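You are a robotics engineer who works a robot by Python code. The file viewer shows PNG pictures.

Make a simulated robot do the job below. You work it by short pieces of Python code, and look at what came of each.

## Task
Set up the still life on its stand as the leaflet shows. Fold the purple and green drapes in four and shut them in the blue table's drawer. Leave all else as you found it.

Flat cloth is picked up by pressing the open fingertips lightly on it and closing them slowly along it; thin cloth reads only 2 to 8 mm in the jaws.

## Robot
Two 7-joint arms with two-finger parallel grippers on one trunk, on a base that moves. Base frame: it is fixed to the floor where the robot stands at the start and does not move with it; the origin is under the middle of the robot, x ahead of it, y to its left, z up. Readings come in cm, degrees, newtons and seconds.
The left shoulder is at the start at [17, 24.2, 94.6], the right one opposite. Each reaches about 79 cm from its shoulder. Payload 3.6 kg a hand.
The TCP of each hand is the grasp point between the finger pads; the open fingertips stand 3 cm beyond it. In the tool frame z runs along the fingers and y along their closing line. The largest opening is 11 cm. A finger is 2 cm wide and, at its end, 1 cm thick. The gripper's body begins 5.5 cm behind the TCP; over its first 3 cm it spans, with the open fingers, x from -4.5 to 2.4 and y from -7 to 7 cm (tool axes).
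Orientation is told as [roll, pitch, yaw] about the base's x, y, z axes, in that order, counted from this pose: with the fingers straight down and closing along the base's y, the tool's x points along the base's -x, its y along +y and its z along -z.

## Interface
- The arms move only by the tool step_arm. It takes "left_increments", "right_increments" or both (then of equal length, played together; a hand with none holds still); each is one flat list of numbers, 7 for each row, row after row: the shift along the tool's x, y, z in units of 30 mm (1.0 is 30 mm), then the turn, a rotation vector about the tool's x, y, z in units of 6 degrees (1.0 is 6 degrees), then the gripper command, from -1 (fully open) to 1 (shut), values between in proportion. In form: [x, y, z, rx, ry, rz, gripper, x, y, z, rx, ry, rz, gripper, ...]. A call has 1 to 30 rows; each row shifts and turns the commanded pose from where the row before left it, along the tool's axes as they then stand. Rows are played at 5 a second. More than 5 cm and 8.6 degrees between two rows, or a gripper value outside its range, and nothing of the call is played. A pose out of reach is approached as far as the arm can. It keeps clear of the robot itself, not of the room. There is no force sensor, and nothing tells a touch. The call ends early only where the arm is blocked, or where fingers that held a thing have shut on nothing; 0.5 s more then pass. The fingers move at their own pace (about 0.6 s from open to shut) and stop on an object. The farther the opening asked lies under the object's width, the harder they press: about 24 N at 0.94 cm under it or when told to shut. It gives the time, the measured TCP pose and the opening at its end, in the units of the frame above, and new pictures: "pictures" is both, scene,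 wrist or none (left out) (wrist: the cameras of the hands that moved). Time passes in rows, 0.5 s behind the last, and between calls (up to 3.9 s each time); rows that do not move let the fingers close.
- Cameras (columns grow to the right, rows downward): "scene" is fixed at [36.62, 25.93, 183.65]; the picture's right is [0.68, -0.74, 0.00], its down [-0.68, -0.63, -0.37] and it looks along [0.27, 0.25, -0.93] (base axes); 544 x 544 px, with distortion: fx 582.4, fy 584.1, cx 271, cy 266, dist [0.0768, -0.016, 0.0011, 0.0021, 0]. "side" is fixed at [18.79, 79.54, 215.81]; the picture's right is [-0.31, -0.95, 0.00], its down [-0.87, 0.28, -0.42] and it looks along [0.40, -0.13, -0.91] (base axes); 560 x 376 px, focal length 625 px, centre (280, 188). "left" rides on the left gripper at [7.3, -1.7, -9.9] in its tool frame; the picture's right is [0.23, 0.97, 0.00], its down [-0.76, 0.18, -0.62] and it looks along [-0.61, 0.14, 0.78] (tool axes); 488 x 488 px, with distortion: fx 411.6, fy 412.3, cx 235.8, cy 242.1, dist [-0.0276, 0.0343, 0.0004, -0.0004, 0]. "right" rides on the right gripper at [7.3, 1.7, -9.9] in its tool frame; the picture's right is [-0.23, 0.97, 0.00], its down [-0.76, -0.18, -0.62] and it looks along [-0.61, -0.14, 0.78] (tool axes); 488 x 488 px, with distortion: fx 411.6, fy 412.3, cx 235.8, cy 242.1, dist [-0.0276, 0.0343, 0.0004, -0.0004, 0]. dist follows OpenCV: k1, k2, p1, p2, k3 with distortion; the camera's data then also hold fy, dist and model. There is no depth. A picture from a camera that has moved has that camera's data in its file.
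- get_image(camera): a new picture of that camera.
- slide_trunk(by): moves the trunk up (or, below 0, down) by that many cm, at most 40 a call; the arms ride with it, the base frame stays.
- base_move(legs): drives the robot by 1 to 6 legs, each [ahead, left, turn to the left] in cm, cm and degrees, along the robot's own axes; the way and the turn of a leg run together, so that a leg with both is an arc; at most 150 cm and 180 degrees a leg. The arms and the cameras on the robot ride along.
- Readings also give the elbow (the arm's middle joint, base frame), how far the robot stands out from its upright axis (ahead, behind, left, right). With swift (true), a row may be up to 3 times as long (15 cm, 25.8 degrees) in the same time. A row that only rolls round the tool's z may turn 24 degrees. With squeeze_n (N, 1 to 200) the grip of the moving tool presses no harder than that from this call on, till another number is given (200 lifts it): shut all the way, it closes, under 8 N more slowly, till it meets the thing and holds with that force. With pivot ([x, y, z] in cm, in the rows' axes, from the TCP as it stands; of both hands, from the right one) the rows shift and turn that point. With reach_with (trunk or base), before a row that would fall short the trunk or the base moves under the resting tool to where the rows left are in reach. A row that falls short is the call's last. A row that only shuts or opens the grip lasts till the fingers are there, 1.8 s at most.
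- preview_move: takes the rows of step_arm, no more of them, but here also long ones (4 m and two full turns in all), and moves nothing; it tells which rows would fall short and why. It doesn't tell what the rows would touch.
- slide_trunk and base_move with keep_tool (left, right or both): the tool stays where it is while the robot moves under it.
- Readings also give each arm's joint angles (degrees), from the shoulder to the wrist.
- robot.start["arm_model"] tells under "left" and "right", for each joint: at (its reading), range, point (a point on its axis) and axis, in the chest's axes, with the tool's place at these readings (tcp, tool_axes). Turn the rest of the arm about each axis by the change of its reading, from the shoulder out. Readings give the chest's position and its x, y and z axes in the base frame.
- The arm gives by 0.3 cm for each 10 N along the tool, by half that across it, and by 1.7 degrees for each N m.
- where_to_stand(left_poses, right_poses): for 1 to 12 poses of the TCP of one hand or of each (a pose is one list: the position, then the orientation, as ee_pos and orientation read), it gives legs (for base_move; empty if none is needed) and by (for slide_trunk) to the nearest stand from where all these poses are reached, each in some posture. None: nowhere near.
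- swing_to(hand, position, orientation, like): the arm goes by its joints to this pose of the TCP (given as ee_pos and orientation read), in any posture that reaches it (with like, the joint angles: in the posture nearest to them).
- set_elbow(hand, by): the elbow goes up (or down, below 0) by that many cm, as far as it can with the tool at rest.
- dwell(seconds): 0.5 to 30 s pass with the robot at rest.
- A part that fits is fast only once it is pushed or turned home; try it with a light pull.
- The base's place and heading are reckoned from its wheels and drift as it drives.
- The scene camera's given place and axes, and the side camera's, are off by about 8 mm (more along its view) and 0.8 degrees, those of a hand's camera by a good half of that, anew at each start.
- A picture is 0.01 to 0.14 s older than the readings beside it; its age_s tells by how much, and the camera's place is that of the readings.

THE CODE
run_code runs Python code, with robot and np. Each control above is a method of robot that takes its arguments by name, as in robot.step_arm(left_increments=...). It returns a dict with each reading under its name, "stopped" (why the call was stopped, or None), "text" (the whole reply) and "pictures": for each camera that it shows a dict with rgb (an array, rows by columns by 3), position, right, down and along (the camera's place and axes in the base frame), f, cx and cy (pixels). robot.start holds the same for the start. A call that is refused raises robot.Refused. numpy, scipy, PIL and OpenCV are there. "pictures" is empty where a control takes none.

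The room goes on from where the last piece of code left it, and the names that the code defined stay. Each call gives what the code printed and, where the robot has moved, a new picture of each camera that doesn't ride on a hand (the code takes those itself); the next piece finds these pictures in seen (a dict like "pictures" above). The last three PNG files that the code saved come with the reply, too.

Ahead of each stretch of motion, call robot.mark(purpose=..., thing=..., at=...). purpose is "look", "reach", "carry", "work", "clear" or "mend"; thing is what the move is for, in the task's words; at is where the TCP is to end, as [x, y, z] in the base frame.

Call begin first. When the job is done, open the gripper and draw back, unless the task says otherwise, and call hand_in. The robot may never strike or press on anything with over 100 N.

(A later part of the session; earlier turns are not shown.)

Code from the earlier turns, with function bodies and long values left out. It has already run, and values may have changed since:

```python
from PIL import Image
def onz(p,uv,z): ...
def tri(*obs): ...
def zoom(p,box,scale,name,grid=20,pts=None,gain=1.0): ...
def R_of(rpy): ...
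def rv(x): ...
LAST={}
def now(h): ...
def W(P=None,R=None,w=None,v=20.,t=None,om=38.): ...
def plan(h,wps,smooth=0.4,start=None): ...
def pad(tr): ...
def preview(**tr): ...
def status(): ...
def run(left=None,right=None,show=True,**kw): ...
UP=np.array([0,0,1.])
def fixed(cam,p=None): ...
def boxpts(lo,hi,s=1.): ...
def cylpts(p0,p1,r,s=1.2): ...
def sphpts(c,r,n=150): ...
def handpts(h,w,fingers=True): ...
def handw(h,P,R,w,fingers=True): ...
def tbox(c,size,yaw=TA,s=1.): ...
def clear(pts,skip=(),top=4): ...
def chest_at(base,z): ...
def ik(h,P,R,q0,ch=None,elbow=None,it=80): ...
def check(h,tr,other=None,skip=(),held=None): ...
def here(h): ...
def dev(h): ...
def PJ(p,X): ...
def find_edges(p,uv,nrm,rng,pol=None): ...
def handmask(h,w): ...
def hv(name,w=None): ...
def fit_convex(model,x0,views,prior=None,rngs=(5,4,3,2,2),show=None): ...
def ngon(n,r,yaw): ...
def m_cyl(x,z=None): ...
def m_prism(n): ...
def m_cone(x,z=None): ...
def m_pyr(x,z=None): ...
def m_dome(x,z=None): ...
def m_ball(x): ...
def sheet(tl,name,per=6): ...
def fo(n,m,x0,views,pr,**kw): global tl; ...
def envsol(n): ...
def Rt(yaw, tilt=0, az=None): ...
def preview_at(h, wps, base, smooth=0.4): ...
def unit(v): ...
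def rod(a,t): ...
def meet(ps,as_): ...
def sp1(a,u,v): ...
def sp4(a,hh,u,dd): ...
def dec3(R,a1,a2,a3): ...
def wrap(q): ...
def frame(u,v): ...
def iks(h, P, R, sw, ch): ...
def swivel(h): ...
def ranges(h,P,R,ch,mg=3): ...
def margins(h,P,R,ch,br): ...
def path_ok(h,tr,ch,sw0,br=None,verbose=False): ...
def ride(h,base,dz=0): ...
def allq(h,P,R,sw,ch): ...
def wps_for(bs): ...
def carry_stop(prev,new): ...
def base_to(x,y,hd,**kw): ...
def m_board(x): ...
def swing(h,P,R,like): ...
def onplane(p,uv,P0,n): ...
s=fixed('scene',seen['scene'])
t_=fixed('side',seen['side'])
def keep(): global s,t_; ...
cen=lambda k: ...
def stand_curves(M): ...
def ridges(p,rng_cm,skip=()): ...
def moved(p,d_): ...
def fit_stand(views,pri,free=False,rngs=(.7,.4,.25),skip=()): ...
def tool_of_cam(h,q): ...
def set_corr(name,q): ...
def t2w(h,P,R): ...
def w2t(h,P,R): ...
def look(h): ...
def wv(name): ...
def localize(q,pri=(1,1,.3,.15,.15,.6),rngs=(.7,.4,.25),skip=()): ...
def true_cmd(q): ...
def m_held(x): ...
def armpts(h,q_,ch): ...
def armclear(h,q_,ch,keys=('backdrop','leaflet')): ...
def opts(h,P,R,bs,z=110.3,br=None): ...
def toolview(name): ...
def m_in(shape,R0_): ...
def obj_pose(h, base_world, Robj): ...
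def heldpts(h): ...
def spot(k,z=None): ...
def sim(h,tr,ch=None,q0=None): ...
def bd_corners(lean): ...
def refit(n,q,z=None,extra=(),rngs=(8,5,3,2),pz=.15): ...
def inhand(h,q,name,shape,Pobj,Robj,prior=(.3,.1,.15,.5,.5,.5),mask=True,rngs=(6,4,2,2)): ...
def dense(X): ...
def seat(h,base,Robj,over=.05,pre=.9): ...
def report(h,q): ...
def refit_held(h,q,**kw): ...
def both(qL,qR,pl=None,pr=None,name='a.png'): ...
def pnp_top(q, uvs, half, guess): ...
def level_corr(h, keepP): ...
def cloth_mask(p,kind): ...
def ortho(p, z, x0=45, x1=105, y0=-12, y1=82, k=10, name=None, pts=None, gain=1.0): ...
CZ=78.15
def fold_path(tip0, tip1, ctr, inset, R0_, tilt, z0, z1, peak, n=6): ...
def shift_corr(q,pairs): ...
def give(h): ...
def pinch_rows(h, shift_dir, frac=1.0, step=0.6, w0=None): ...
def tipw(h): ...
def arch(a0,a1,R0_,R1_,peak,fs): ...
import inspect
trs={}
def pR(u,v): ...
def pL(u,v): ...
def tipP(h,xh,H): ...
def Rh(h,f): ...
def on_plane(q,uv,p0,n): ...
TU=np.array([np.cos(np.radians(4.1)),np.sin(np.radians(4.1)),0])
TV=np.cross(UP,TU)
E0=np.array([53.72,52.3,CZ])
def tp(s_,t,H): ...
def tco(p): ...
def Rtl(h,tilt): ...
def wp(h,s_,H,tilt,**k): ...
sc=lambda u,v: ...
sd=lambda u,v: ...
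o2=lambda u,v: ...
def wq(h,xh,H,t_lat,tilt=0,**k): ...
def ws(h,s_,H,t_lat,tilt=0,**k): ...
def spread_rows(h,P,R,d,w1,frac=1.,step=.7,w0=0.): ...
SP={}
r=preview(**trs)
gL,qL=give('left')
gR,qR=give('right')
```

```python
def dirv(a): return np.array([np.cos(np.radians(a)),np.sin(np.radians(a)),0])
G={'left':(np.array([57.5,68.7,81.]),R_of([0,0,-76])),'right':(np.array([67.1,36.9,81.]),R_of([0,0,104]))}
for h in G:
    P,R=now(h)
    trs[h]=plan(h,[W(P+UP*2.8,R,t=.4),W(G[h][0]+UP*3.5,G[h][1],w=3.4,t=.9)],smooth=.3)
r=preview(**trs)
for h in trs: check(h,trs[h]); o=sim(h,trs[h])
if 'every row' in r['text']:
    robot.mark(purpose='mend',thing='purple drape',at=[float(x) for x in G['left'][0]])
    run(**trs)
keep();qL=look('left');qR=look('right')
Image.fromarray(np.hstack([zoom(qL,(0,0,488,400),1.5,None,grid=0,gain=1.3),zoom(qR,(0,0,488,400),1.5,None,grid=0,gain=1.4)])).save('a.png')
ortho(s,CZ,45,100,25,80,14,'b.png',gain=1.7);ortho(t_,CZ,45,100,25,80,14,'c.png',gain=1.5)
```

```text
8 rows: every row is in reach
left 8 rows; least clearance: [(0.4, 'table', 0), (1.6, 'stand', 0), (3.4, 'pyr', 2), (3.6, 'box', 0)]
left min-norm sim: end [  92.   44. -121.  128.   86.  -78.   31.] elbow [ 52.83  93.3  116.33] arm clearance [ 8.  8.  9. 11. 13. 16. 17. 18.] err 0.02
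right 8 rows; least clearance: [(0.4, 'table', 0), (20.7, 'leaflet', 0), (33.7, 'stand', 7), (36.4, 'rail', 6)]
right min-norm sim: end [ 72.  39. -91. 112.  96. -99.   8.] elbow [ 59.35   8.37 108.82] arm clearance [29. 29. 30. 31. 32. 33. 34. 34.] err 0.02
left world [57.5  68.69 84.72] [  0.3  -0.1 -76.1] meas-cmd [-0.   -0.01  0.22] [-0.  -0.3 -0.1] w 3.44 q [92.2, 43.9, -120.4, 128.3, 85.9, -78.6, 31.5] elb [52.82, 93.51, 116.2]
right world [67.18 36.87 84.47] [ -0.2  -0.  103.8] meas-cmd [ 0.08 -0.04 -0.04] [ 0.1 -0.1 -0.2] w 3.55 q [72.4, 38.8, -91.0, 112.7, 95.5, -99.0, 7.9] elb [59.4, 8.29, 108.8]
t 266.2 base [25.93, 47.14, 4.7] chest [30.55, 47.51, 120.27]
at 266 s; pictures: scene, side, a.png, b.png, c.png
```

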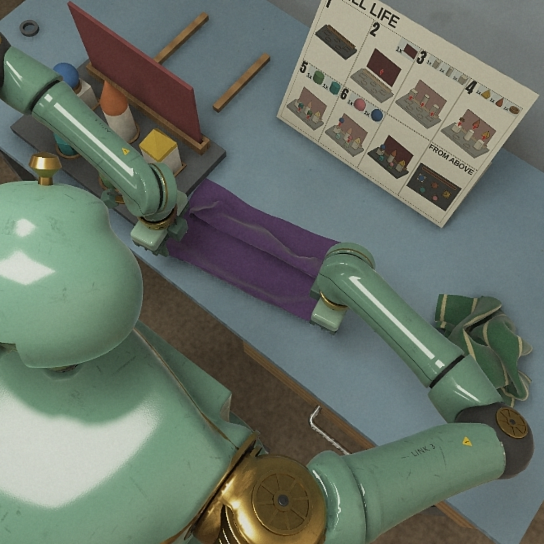

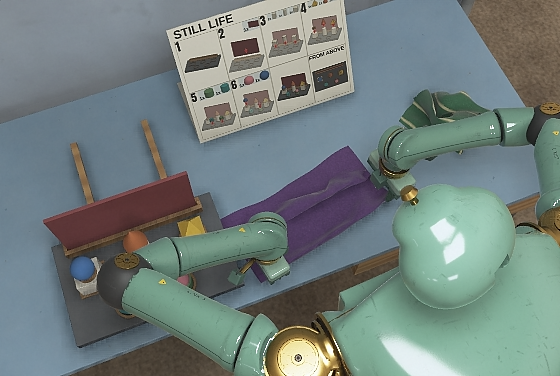

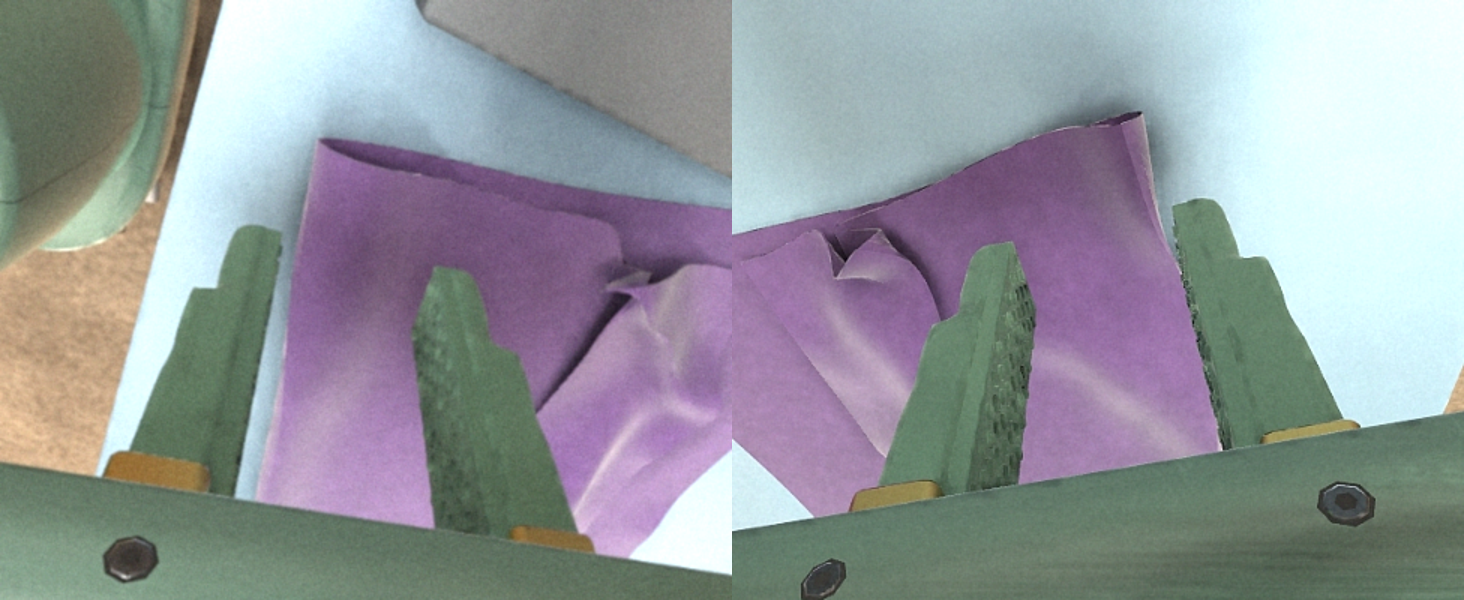

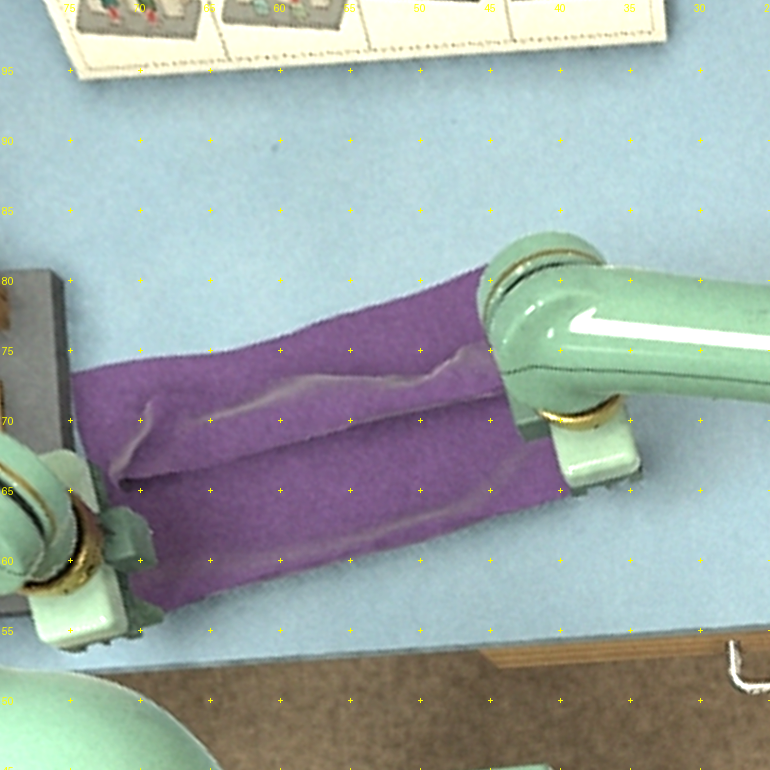

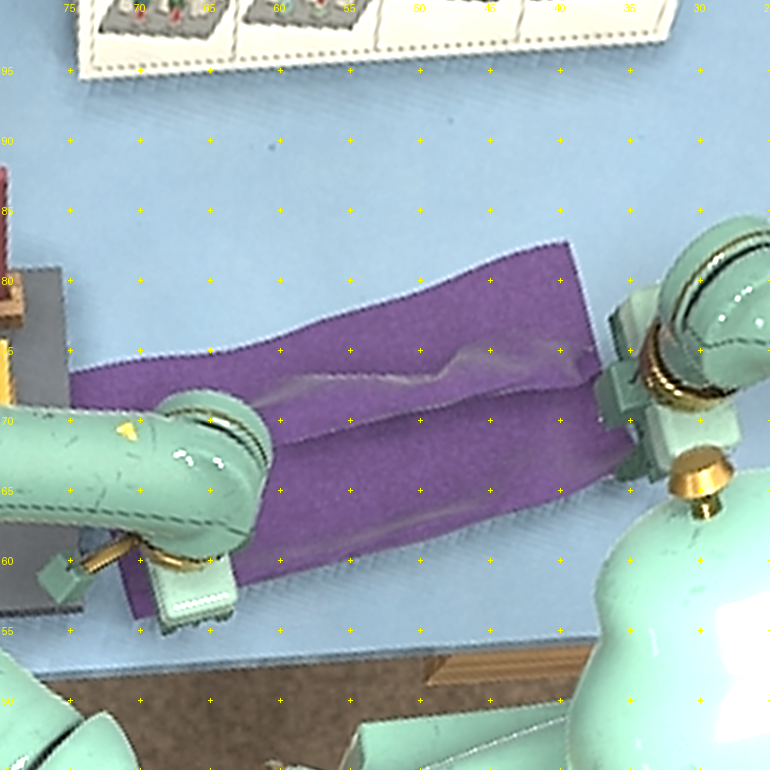

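```python
for h,q,f,uvs in (('left',qL,pL,((320,140),(303,230),(283,350),(257,500),(470,186),(600,222))),('right',qR,pR,((1141,112),(1152,175),(1165,240),(1222,450),(1040,132),(930,185)))):
    P,R=now(h); d=R[:,1]*np.sign(R[:,1]@TU); n=np.cross(UP,d)
    print(h,[((onz(q,f(*uv),CZ+.4)-P)@np.c_[d,n]).round(2).tolist() for uv in uvs])
```

```text
left [[-1.2, 2.11], [-1.16, -0.43], [-1.01, -4.68], [-0.79, -12.27], [2.88, 1.85], [6.71, 1.72]]
right [[-1.57, -2.19], [-1.56, -0.55], [-1.59, 1.39], [-2.29, 10.32], [0.98, -2.31], [4.18, -1.67]]
at 266 s; pictures: none, as the robot has not moved
```

```python
for h,dd in (('left',0.),('right',-.4)):
    P,R=now(h); d=R[:,1]*np.sign(R[:,1]@TU); Pg=P+d*dd; Pg[2]=80.85 if h=='left' else 80.92
    G[h]=(Pg,R,d)
    trs[h]=plan(h,[W(Pg+UP*.8,R,t=.45),W(Pg,R,t=.35)],smooth=.2)
    trs[h]+=[(*w2t(h,Pg,R),float(w)) for w in (3.4,2.9,2.4,1.9,1.4,.8,0,0,0)]
robot.mark(purpose='reach',thing='purple drape',at=[float(x) for x in G['left'][0]])
run(**trs)
gL,qL=give('left');gR,qR=give('right');print(gL,gR)
Image.fromarray(np.hstack([zoom(qL,(120,60,380,320),2.8,None,grid=0,gain=1.6),zoom(qR,(110,50,370,310),2.8,None,grid=0,gain=1.7)])).save('a.png')
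```

```text
left world [57.57 68.62 81.32] [  0.2  -0.3 -76.2] meas-cmd [ 0.07 -0.08  0.47] [-0.2 -0.3 -0.2] w 0.85 q [87.0, 42.4, -120.9, 123.7, 80.8, -75.6, 29.9] elb [52.89, 92.79, 114.02]
right world [66.7  36.8  81.09] [  0.    0.3 103.8] meas-cmd [-0.01 -0.    0.17] [-0.3 -0.  -0.2] w 0.22 q [68.2, 37.7, -91.9, 109.5, 90.0, -95.8, 5.6] elb [58.73, 8.69, 106.9]
t 274.5 base [25.93, 47.14, 4.7] chest [30.43, 47.49, 120.29]
[ 0.1  -0.02  0.43] [-0.07  0.02  0.18]
at 275 s; pictures: scene, side, a.png
```

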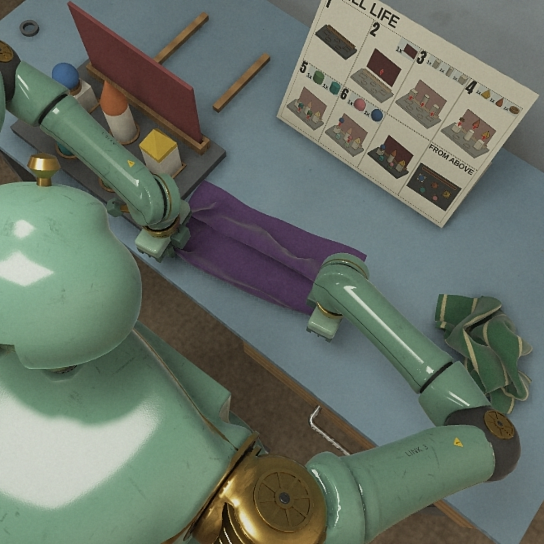

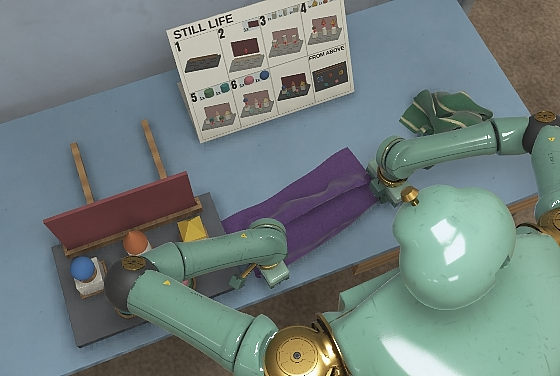

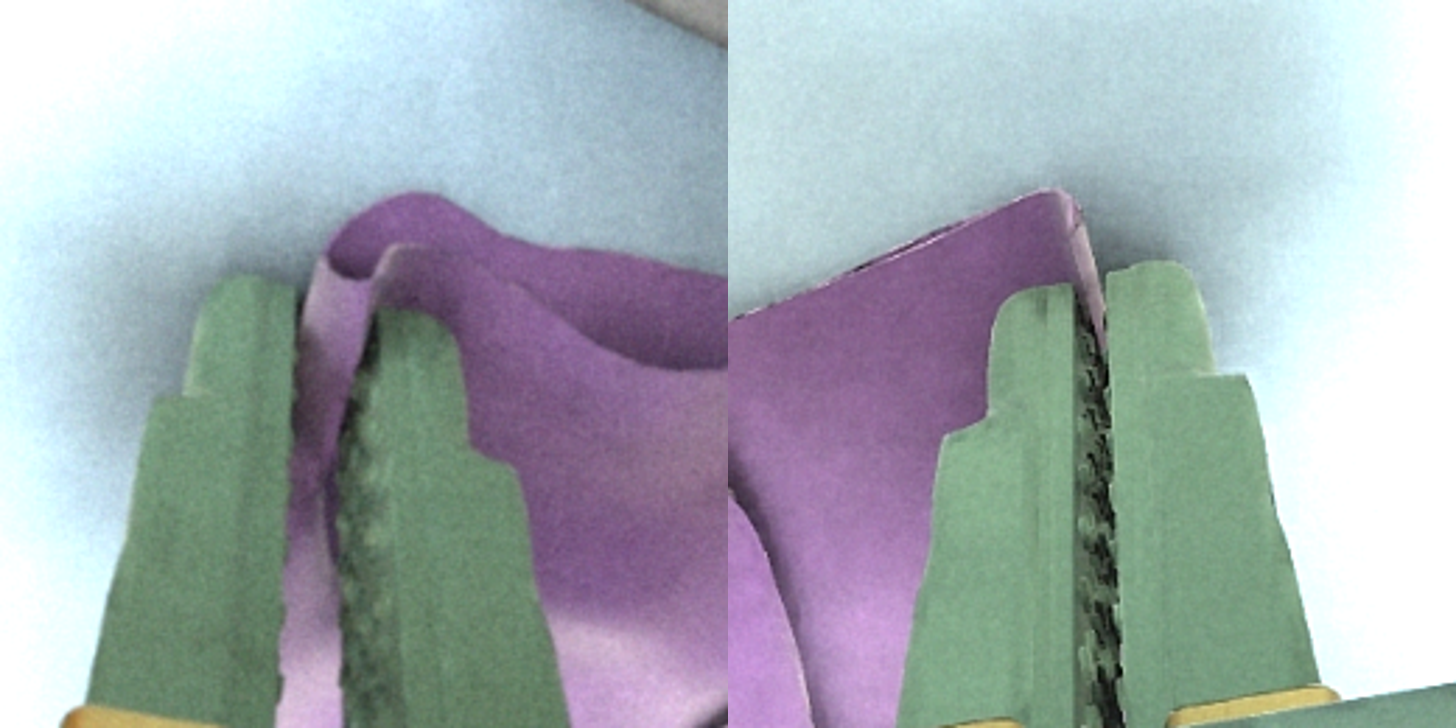

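```python
def Rq(h,tilt=0): return rv(-TV*tilt)@R_of([0,0,4.1+(-90 if h=='left' else 90)])
def wt(h,s_,t_l,H,tilt=0,**k): R=Rq(h,tilt); return W(tp(s_,t_l,H)-3*R[:,2],R,**k)
for h in G:
    P,R=now(h); trs[h]=[(*w2t(h,P+UP*(.4 if h=='left' else .15),R),0.)]*2
robot.mark(purpose='mend',thing='purple drape',at=[float(x) for x in tp(23,15.5,23)])
run(**trs)
if LAST['left_width']<.6 and LAST['left_width']>.08:
    for h,tl in (('left',15.5),('right',-17.9)):
        P,R=now(h); c=tco(P)
        trs[h]=plan(h,[W(P+UP*5+TU*2,R,t=.5),wt(h,17,tl,17,15,t=.8),wt(h,23,tl,20.5,20,t=.6)],smooth=.4)
    r=preview(**trs)
    for h in trs: check(h,trs[h]); o=sim(h,trs[h])
    if 'every row' in r['text']: run(**trs)
keep();qL=look('left');qR=look('right');both(qL,qR)
Image.fromarray(np.hstack([zoom(s,(160,90,460,390),2.5,None,grid=0,gain=1.7),zoom(t_,(200,40,500,340),2.5,None,grid=0,gain=1.5)])).save('c.png')
```

```text
left world [57.51 68.7  81.41] [ -0.1  -0.2 -76.2] meas-cmd [0.01 0.   0.16] [-0.2  0.1 -0.2] w 0.26 q [87.2, 42.6, -120.9, 124.0, 81.3, -75.8, 29.8] elb [52.8, 92.9, 114.1]
right world [66.73 36.83 81.1 ] [  0.    0.4 103.7] meas-cmd [0.02 0.03 0.03] [-0.4 -0.  -0.3] w 0.22 q [68.3, 37.7, -91.9, 109.7, 90.0, -95.9, 5.9] elb [58.71, 8.69, 106.99]
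t 275.3 base [25.93, 47.14, 4.7] chest [30.56, 47.5, 120.25]
12 rows: every row is in reach
left 12 rows; least clearance: [(0.8, 'table', 0), (4.2, 'stand', 0), (6.8, 'pyr', 1), (6.9, 'box', 1), (9.0, 'backdrop', 11), (17.1, 'rail', 8)]
left min-norm sim: end [ 111.   42. -108.  114.  100.  -85.    9.] elbow [ 53.59  92.3  125.07] arm clearance [17. 17. 17. 17. 18. 18. 19. 20. 20. 20. 21. 21.] err 0.0
right 12 rows; least clearance: [(0.6, 'table', 0), (24.4, 'leaflet', 0), (33.0, 'stand', 0), (36.0, 'rail', 0), (36.8, 'backdrop', 3), (42.3, 'pyr', 10)]
right min-norm sim: end [  92.   42.  -84.  115.  102. -108.   18.] elbow [ 60.99   7.09 117.7 ] arm clearance [33. 33. 33. 34. 36. 37. 39. 40. 39. 39. 38. 38.] err 0.0
left world [ 74.47  69.22 101.65] [ 20.    0.  -86.2] meas-cmd [-0.06 -0.11  0.18] [-0.   0.  -0.3] w 0.26 q [112.1, 41.4, -108.5, 114.7, 100.9, -84.4, 8.7] elb [53.63, 92.32, 125.29]
right world [ 76.98  35.96 101.45] [-19.9   0.1  94.3] meas-cmd [ 0.06 -0.05 -0.02] [-0.1  0.   0.2] w 0.22 q [92.3, 41.8, -84.1, 115.0, 102.3, -107.2, 17.8] elb [60.99, 6.99, 117.9]
t 278.1 base [25.93, 47.14, 4.7] chest [30.57, 47.5, 120.19]
at 280 s; pictures: scene, side, a.png, c.png
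```

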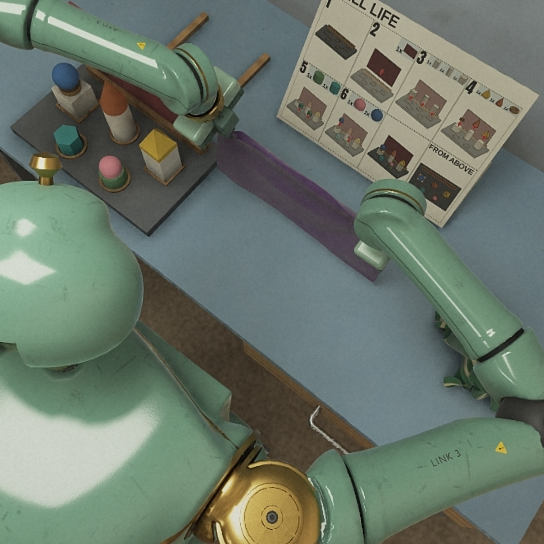

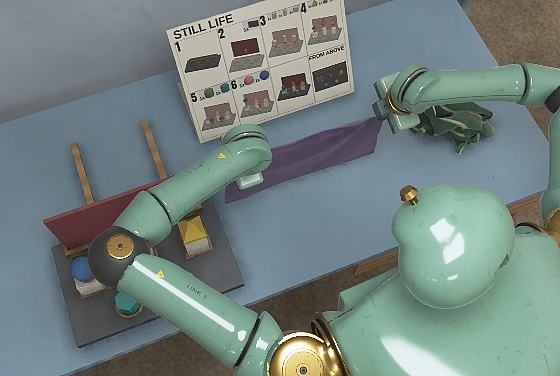

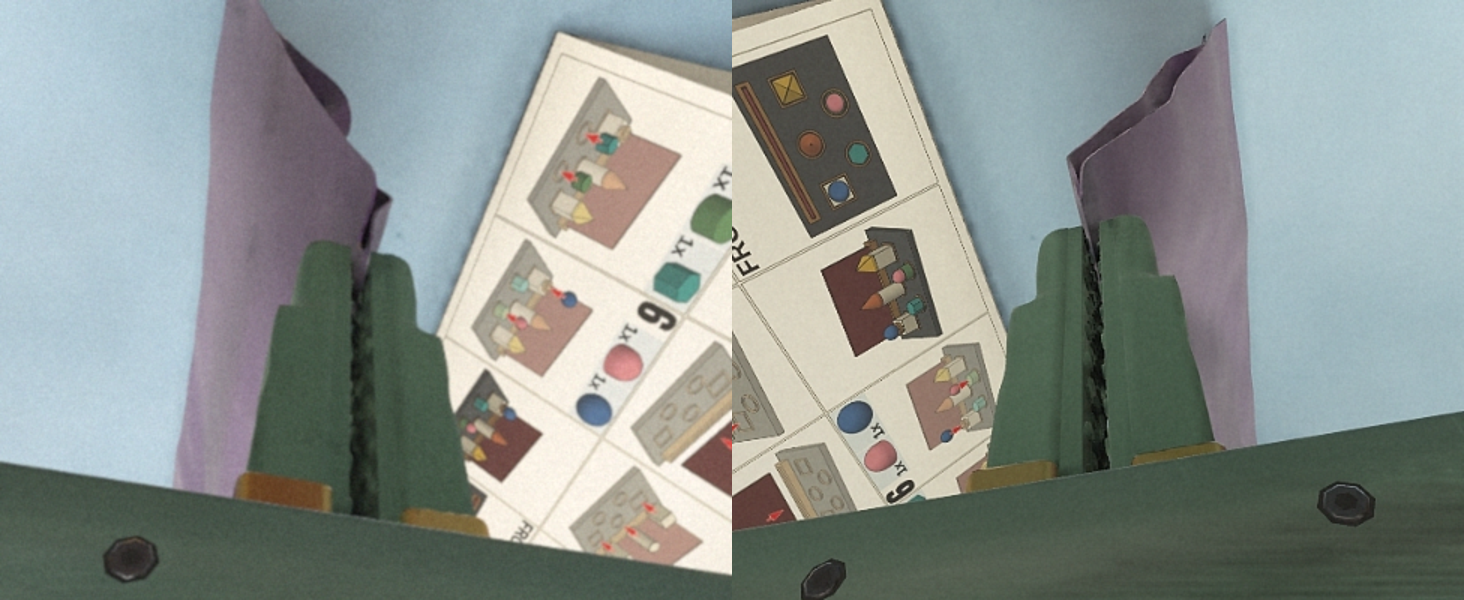

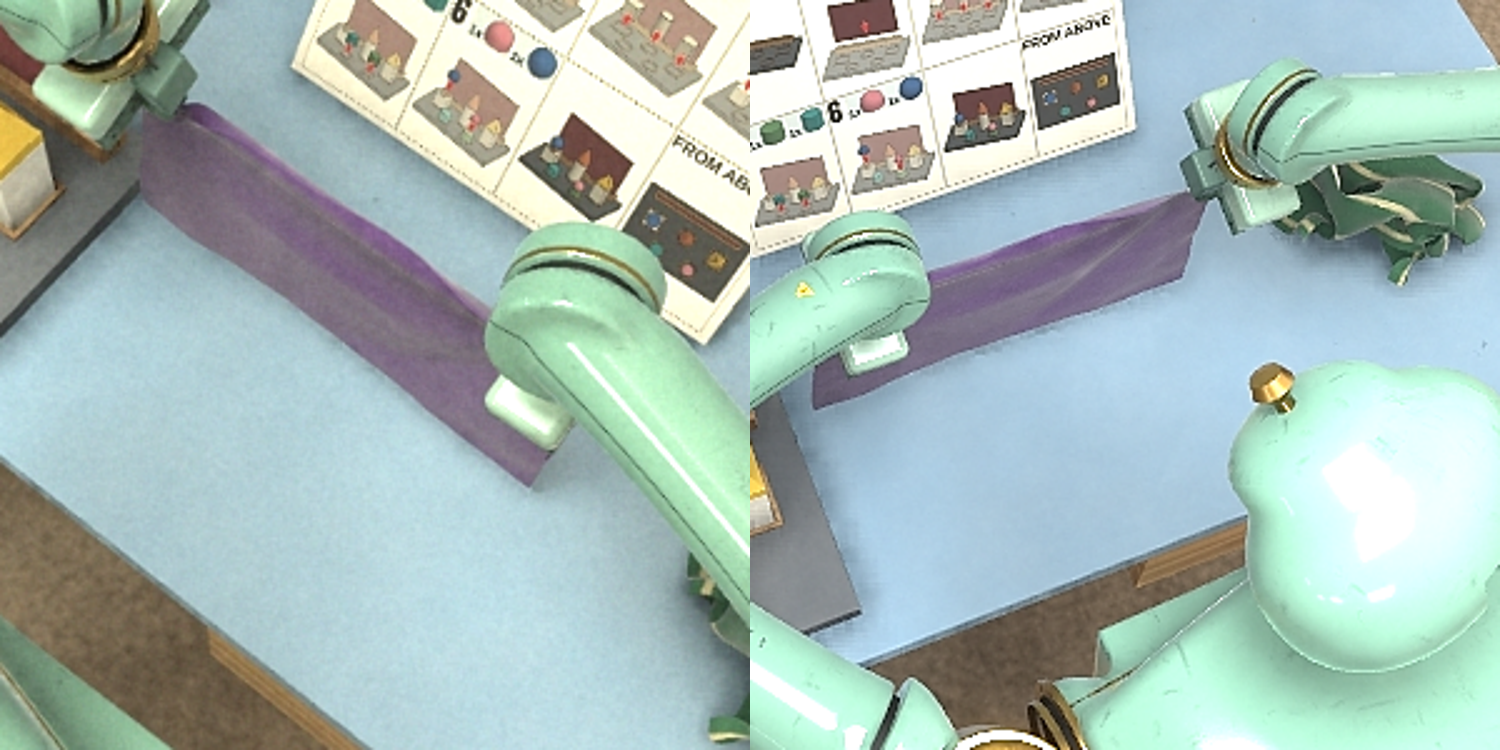

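```python
Image.fromarray(np.hstack([zoom(qL,(110,0,290,200),4,None,grid=0,gain=1.5),zoom(qR,(200,0,380,200),4,None,grid=0,gain=1.6)])).save('a.png')
for uv in ((1225,18),(1205,37)): print([tco(onz(qR,pR(*uv),CZ+H)).round(1).tolist() for H in (0,2,4,6)])
sc=lambda u,v:(160+u/2.5,90+v/2.5); sd=lambda u,v:(200+(u-750)/2.5,40+v/2.5)
print(tri); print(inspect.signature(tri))
for a,b in ((sc(531,487),sd(1182,277)),(sc(141,198),sd(812,408))):
    print([(tco(onz(s,a,CZ+H)).round(1).tolist(),tco(onz(t_,b,CZ+H)).round(1).tolist()) for H in (2,4,6)])
```

```text
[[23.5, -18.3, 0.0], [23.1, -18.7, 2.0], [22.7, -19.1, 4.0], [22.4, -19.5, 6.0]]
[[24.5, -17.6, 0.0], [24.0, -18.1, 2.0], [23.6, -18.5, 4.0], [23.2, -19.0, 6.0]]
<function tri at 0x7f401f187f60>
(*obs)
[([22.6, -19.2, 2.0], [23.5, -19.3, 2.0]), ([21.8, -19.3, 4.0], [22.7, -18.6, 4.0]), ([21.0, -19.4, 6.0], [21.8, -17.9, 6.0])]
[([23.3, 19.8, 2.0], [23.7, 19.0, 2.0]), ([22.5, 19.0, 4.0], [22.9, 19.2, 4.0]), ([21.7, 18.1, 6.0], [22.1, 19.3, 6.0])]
at 280 s; pictures: a.png
```

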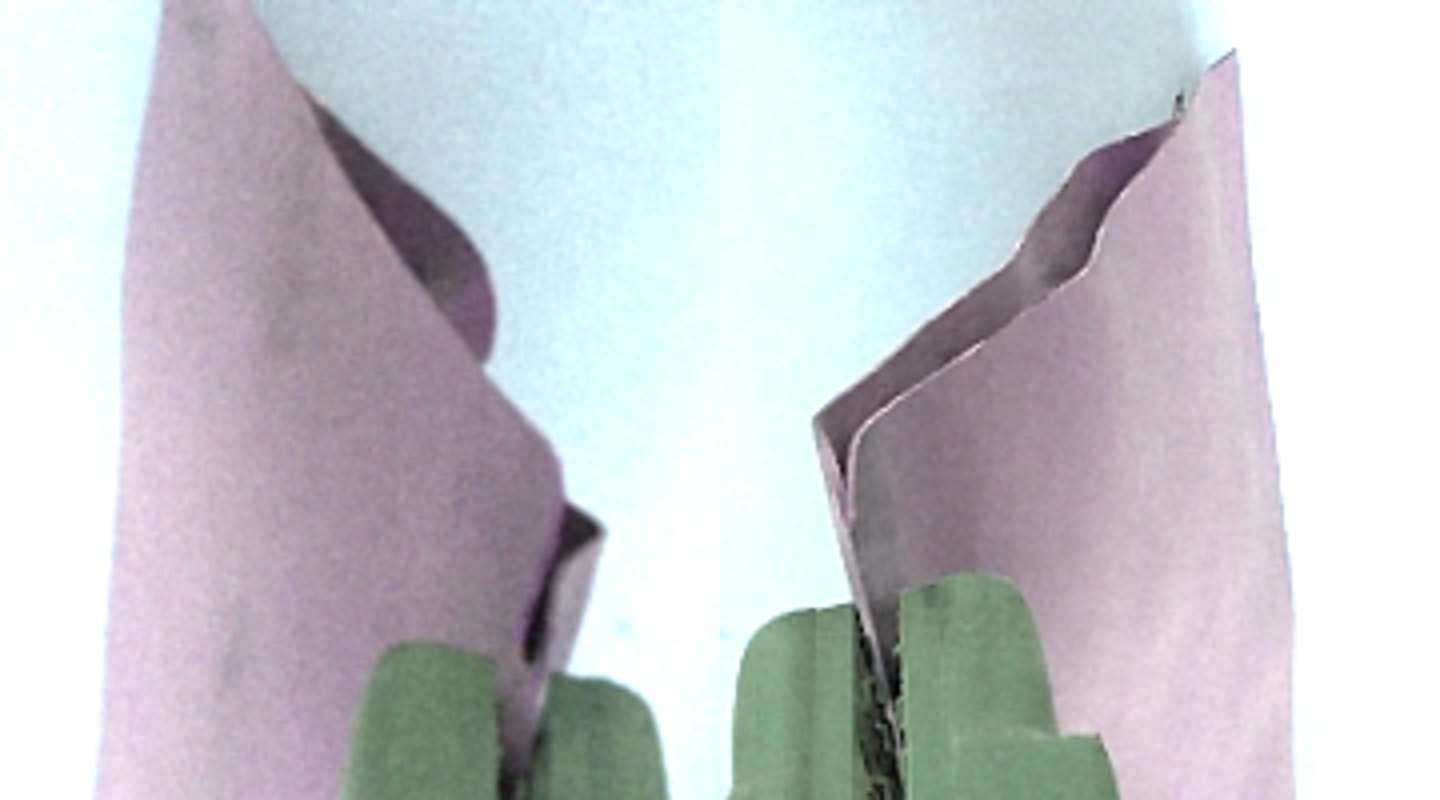

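```python
for h,tl in (('left',15.5),('right',-17.9)):
    trs[h]=plan(h,[wt(h,21.5,tl,17.5,20,t=.35),wt(h,15.5,tl,12.5,18,t=.7),wt(h,8.5,tl,4,20,t=.9),wt(h,5.8,tl,1.1,28,t=.5)],smooth=.35)
r=preview(**trs)
for h in trs: check(h,trs[h]); o=sim(h,trs[h])
if 'every row' in r['text']:
    robot.mark(purpose='work',thing='purple drape',at=[float(x) for x in trs['left'][-1][0]])
    run(**trs)
keep();qL=look('left');qR=look('right')
Image.fromarray(np.hstack([zoom(qL,(0,0,488,400),1.5,None,grid=0,gain=1.3),zoom(qR,(0,0,488,400),1.5,None,grid=0,gain=1.4)])).save('a.png')
ortho(s,CZ,45,100,25,80,14,'b.png',gain=1.7);ortho(t_,CZ,45,100,25,80,14,'c.png',gain=1.5)
```

```text
14 rows: every row is in reach
left 14 rows; least clearance: [(0.8, 'table', 13), (4.9, 'stand', 11), (9.0, 'backdrop', 0), (9.4, 'pyr', 10), (9.5, 'box', 7), (15.6, 'rail', 2)]
left min-norm sim: end [  79.   42. -126.  136.   44.  -95.   52.] elbow [ 51.56  92.86 110.33] arm clearance [20. 20. 19. 19. 19. 19. 19. 19. 20. 20. 21. 21. 21. 21.] err 0.01
right 14 rows; least clearance: [(0.8, 'table', 13), (25.3, 'leaflet', 0), (35.6, 'stand', 12), (39.2, 'backdrop', 3), (39.7, 'pyr', 10), (39.8, 'box', 11)]
right min-norm sim: end [  60.   44. -105.  136.   48. -108.   46.] elbow [ 54.64   5.31 104.41] arm clearance [38. 38. 38. 39. 40. 40. 41. 42. 43. 43. 44. 46. 47. 47.] err 0.02
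left world [57.02 68.04 82.03] [ 28.2  -0.1 -86.2] meas-cmd [ 0.03 -0.03  0.13] [-0.1 -0.2 -0.3] w 0.26 q [78.3, 42.7, -125.8, 136.1, 43.2, -95.3, 51.0] elb [51.42, 93.0, 110.31]
right world [59.3  34.76 81.95] [-28.3   0.   93.9] meas-cmd [-0.08  0.    0.05] [-0.  -0.4 -0.1] w 0.22 q [59.0, 44.4, -104.9, 136.2, 47.3, -108.5, 46.5] elb [54.41, 5.3, 104.39]
t 283.7 base [25.93, 47.14, 4.7] chest [30.5, 47.51, 120.32]
at 284 s; pictures: scene, side, a.png, b.png, c.png
```

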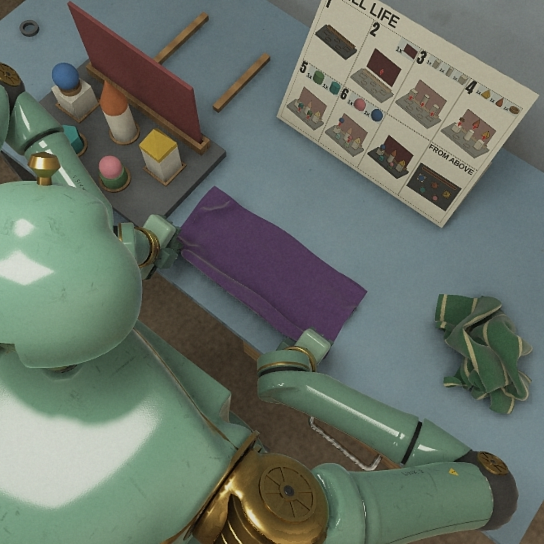

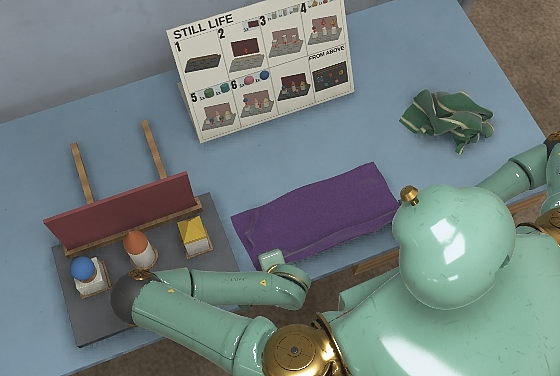

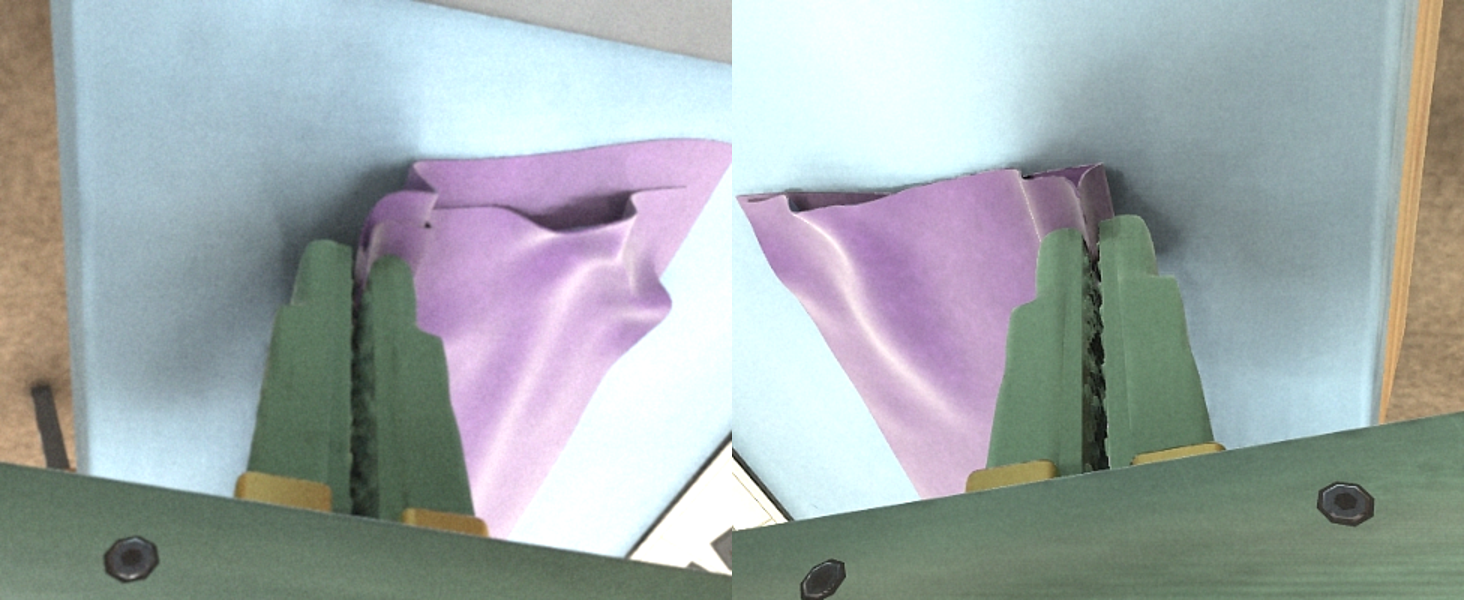

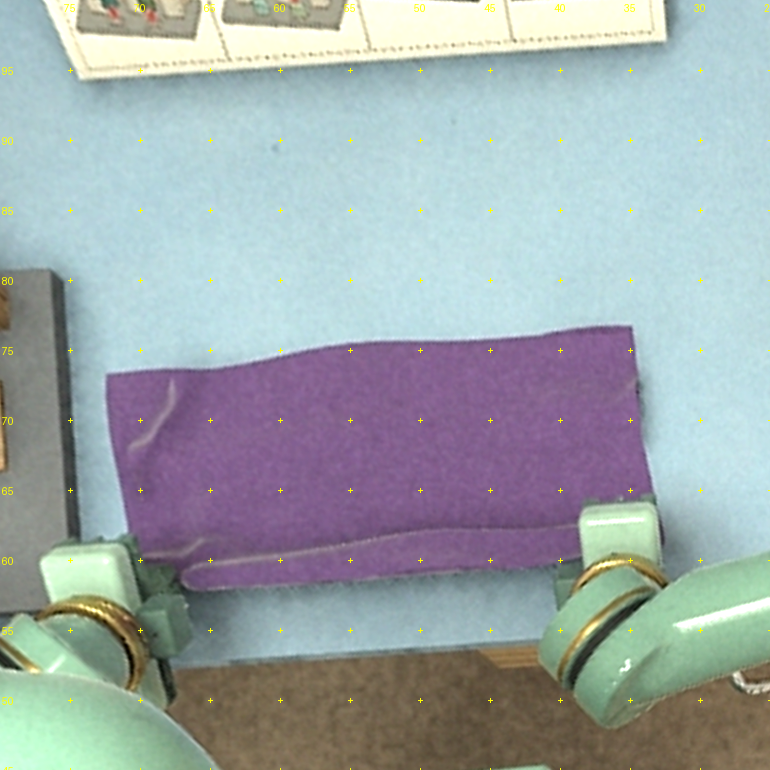

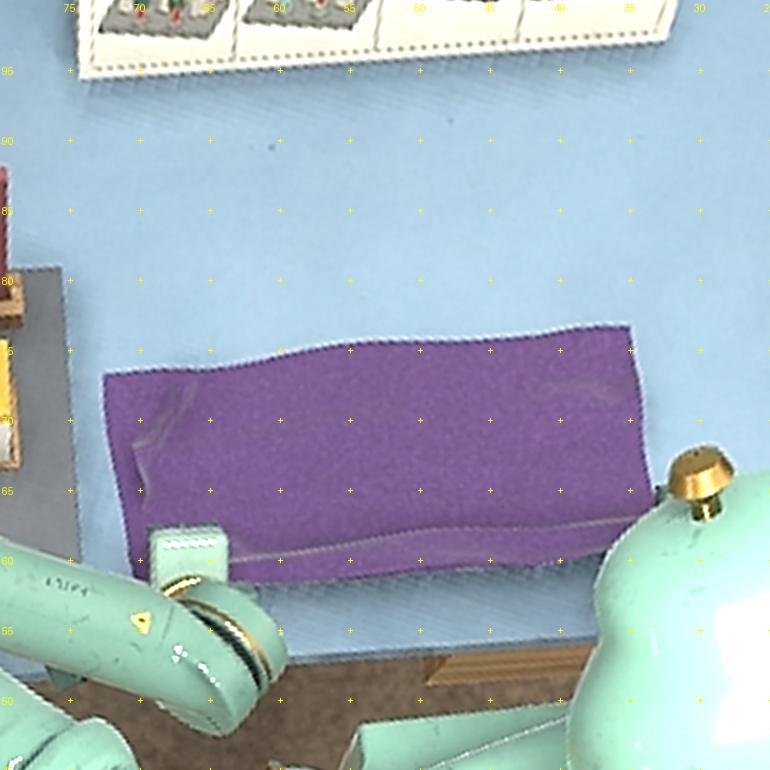

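```python
Image.fromarray(np.hstack([zoom(qL,(190,70,488,370),2.6,None,grid=0,gain=1.1),zoom(qR,(0,70,298,370),2.6,None,grid=0,gain=1.2)])).save('a.png')
ims=[fixed('scene') for _ in range(6)]; sa=dict(ims[0]); sa['rgb']=np.mean([i['rgb'] for i in ims],0).astype(np.uint8)
ims=[fixed('side') for _ in range(6)]; ta=dict(ims[0]); ta['rgb']=np.mean([i['rgb'] for i in ims],0).astype(np.uint8)
zoom(sa,(160,180,380,370),6,'b.png',grid=0,gain=2.2);zoom(ta,(220,150,420,290),6,'c.png',grid=0,gain=1.8)
```

```text
at 284 s; pictures: a.png, b.png, c.png
```

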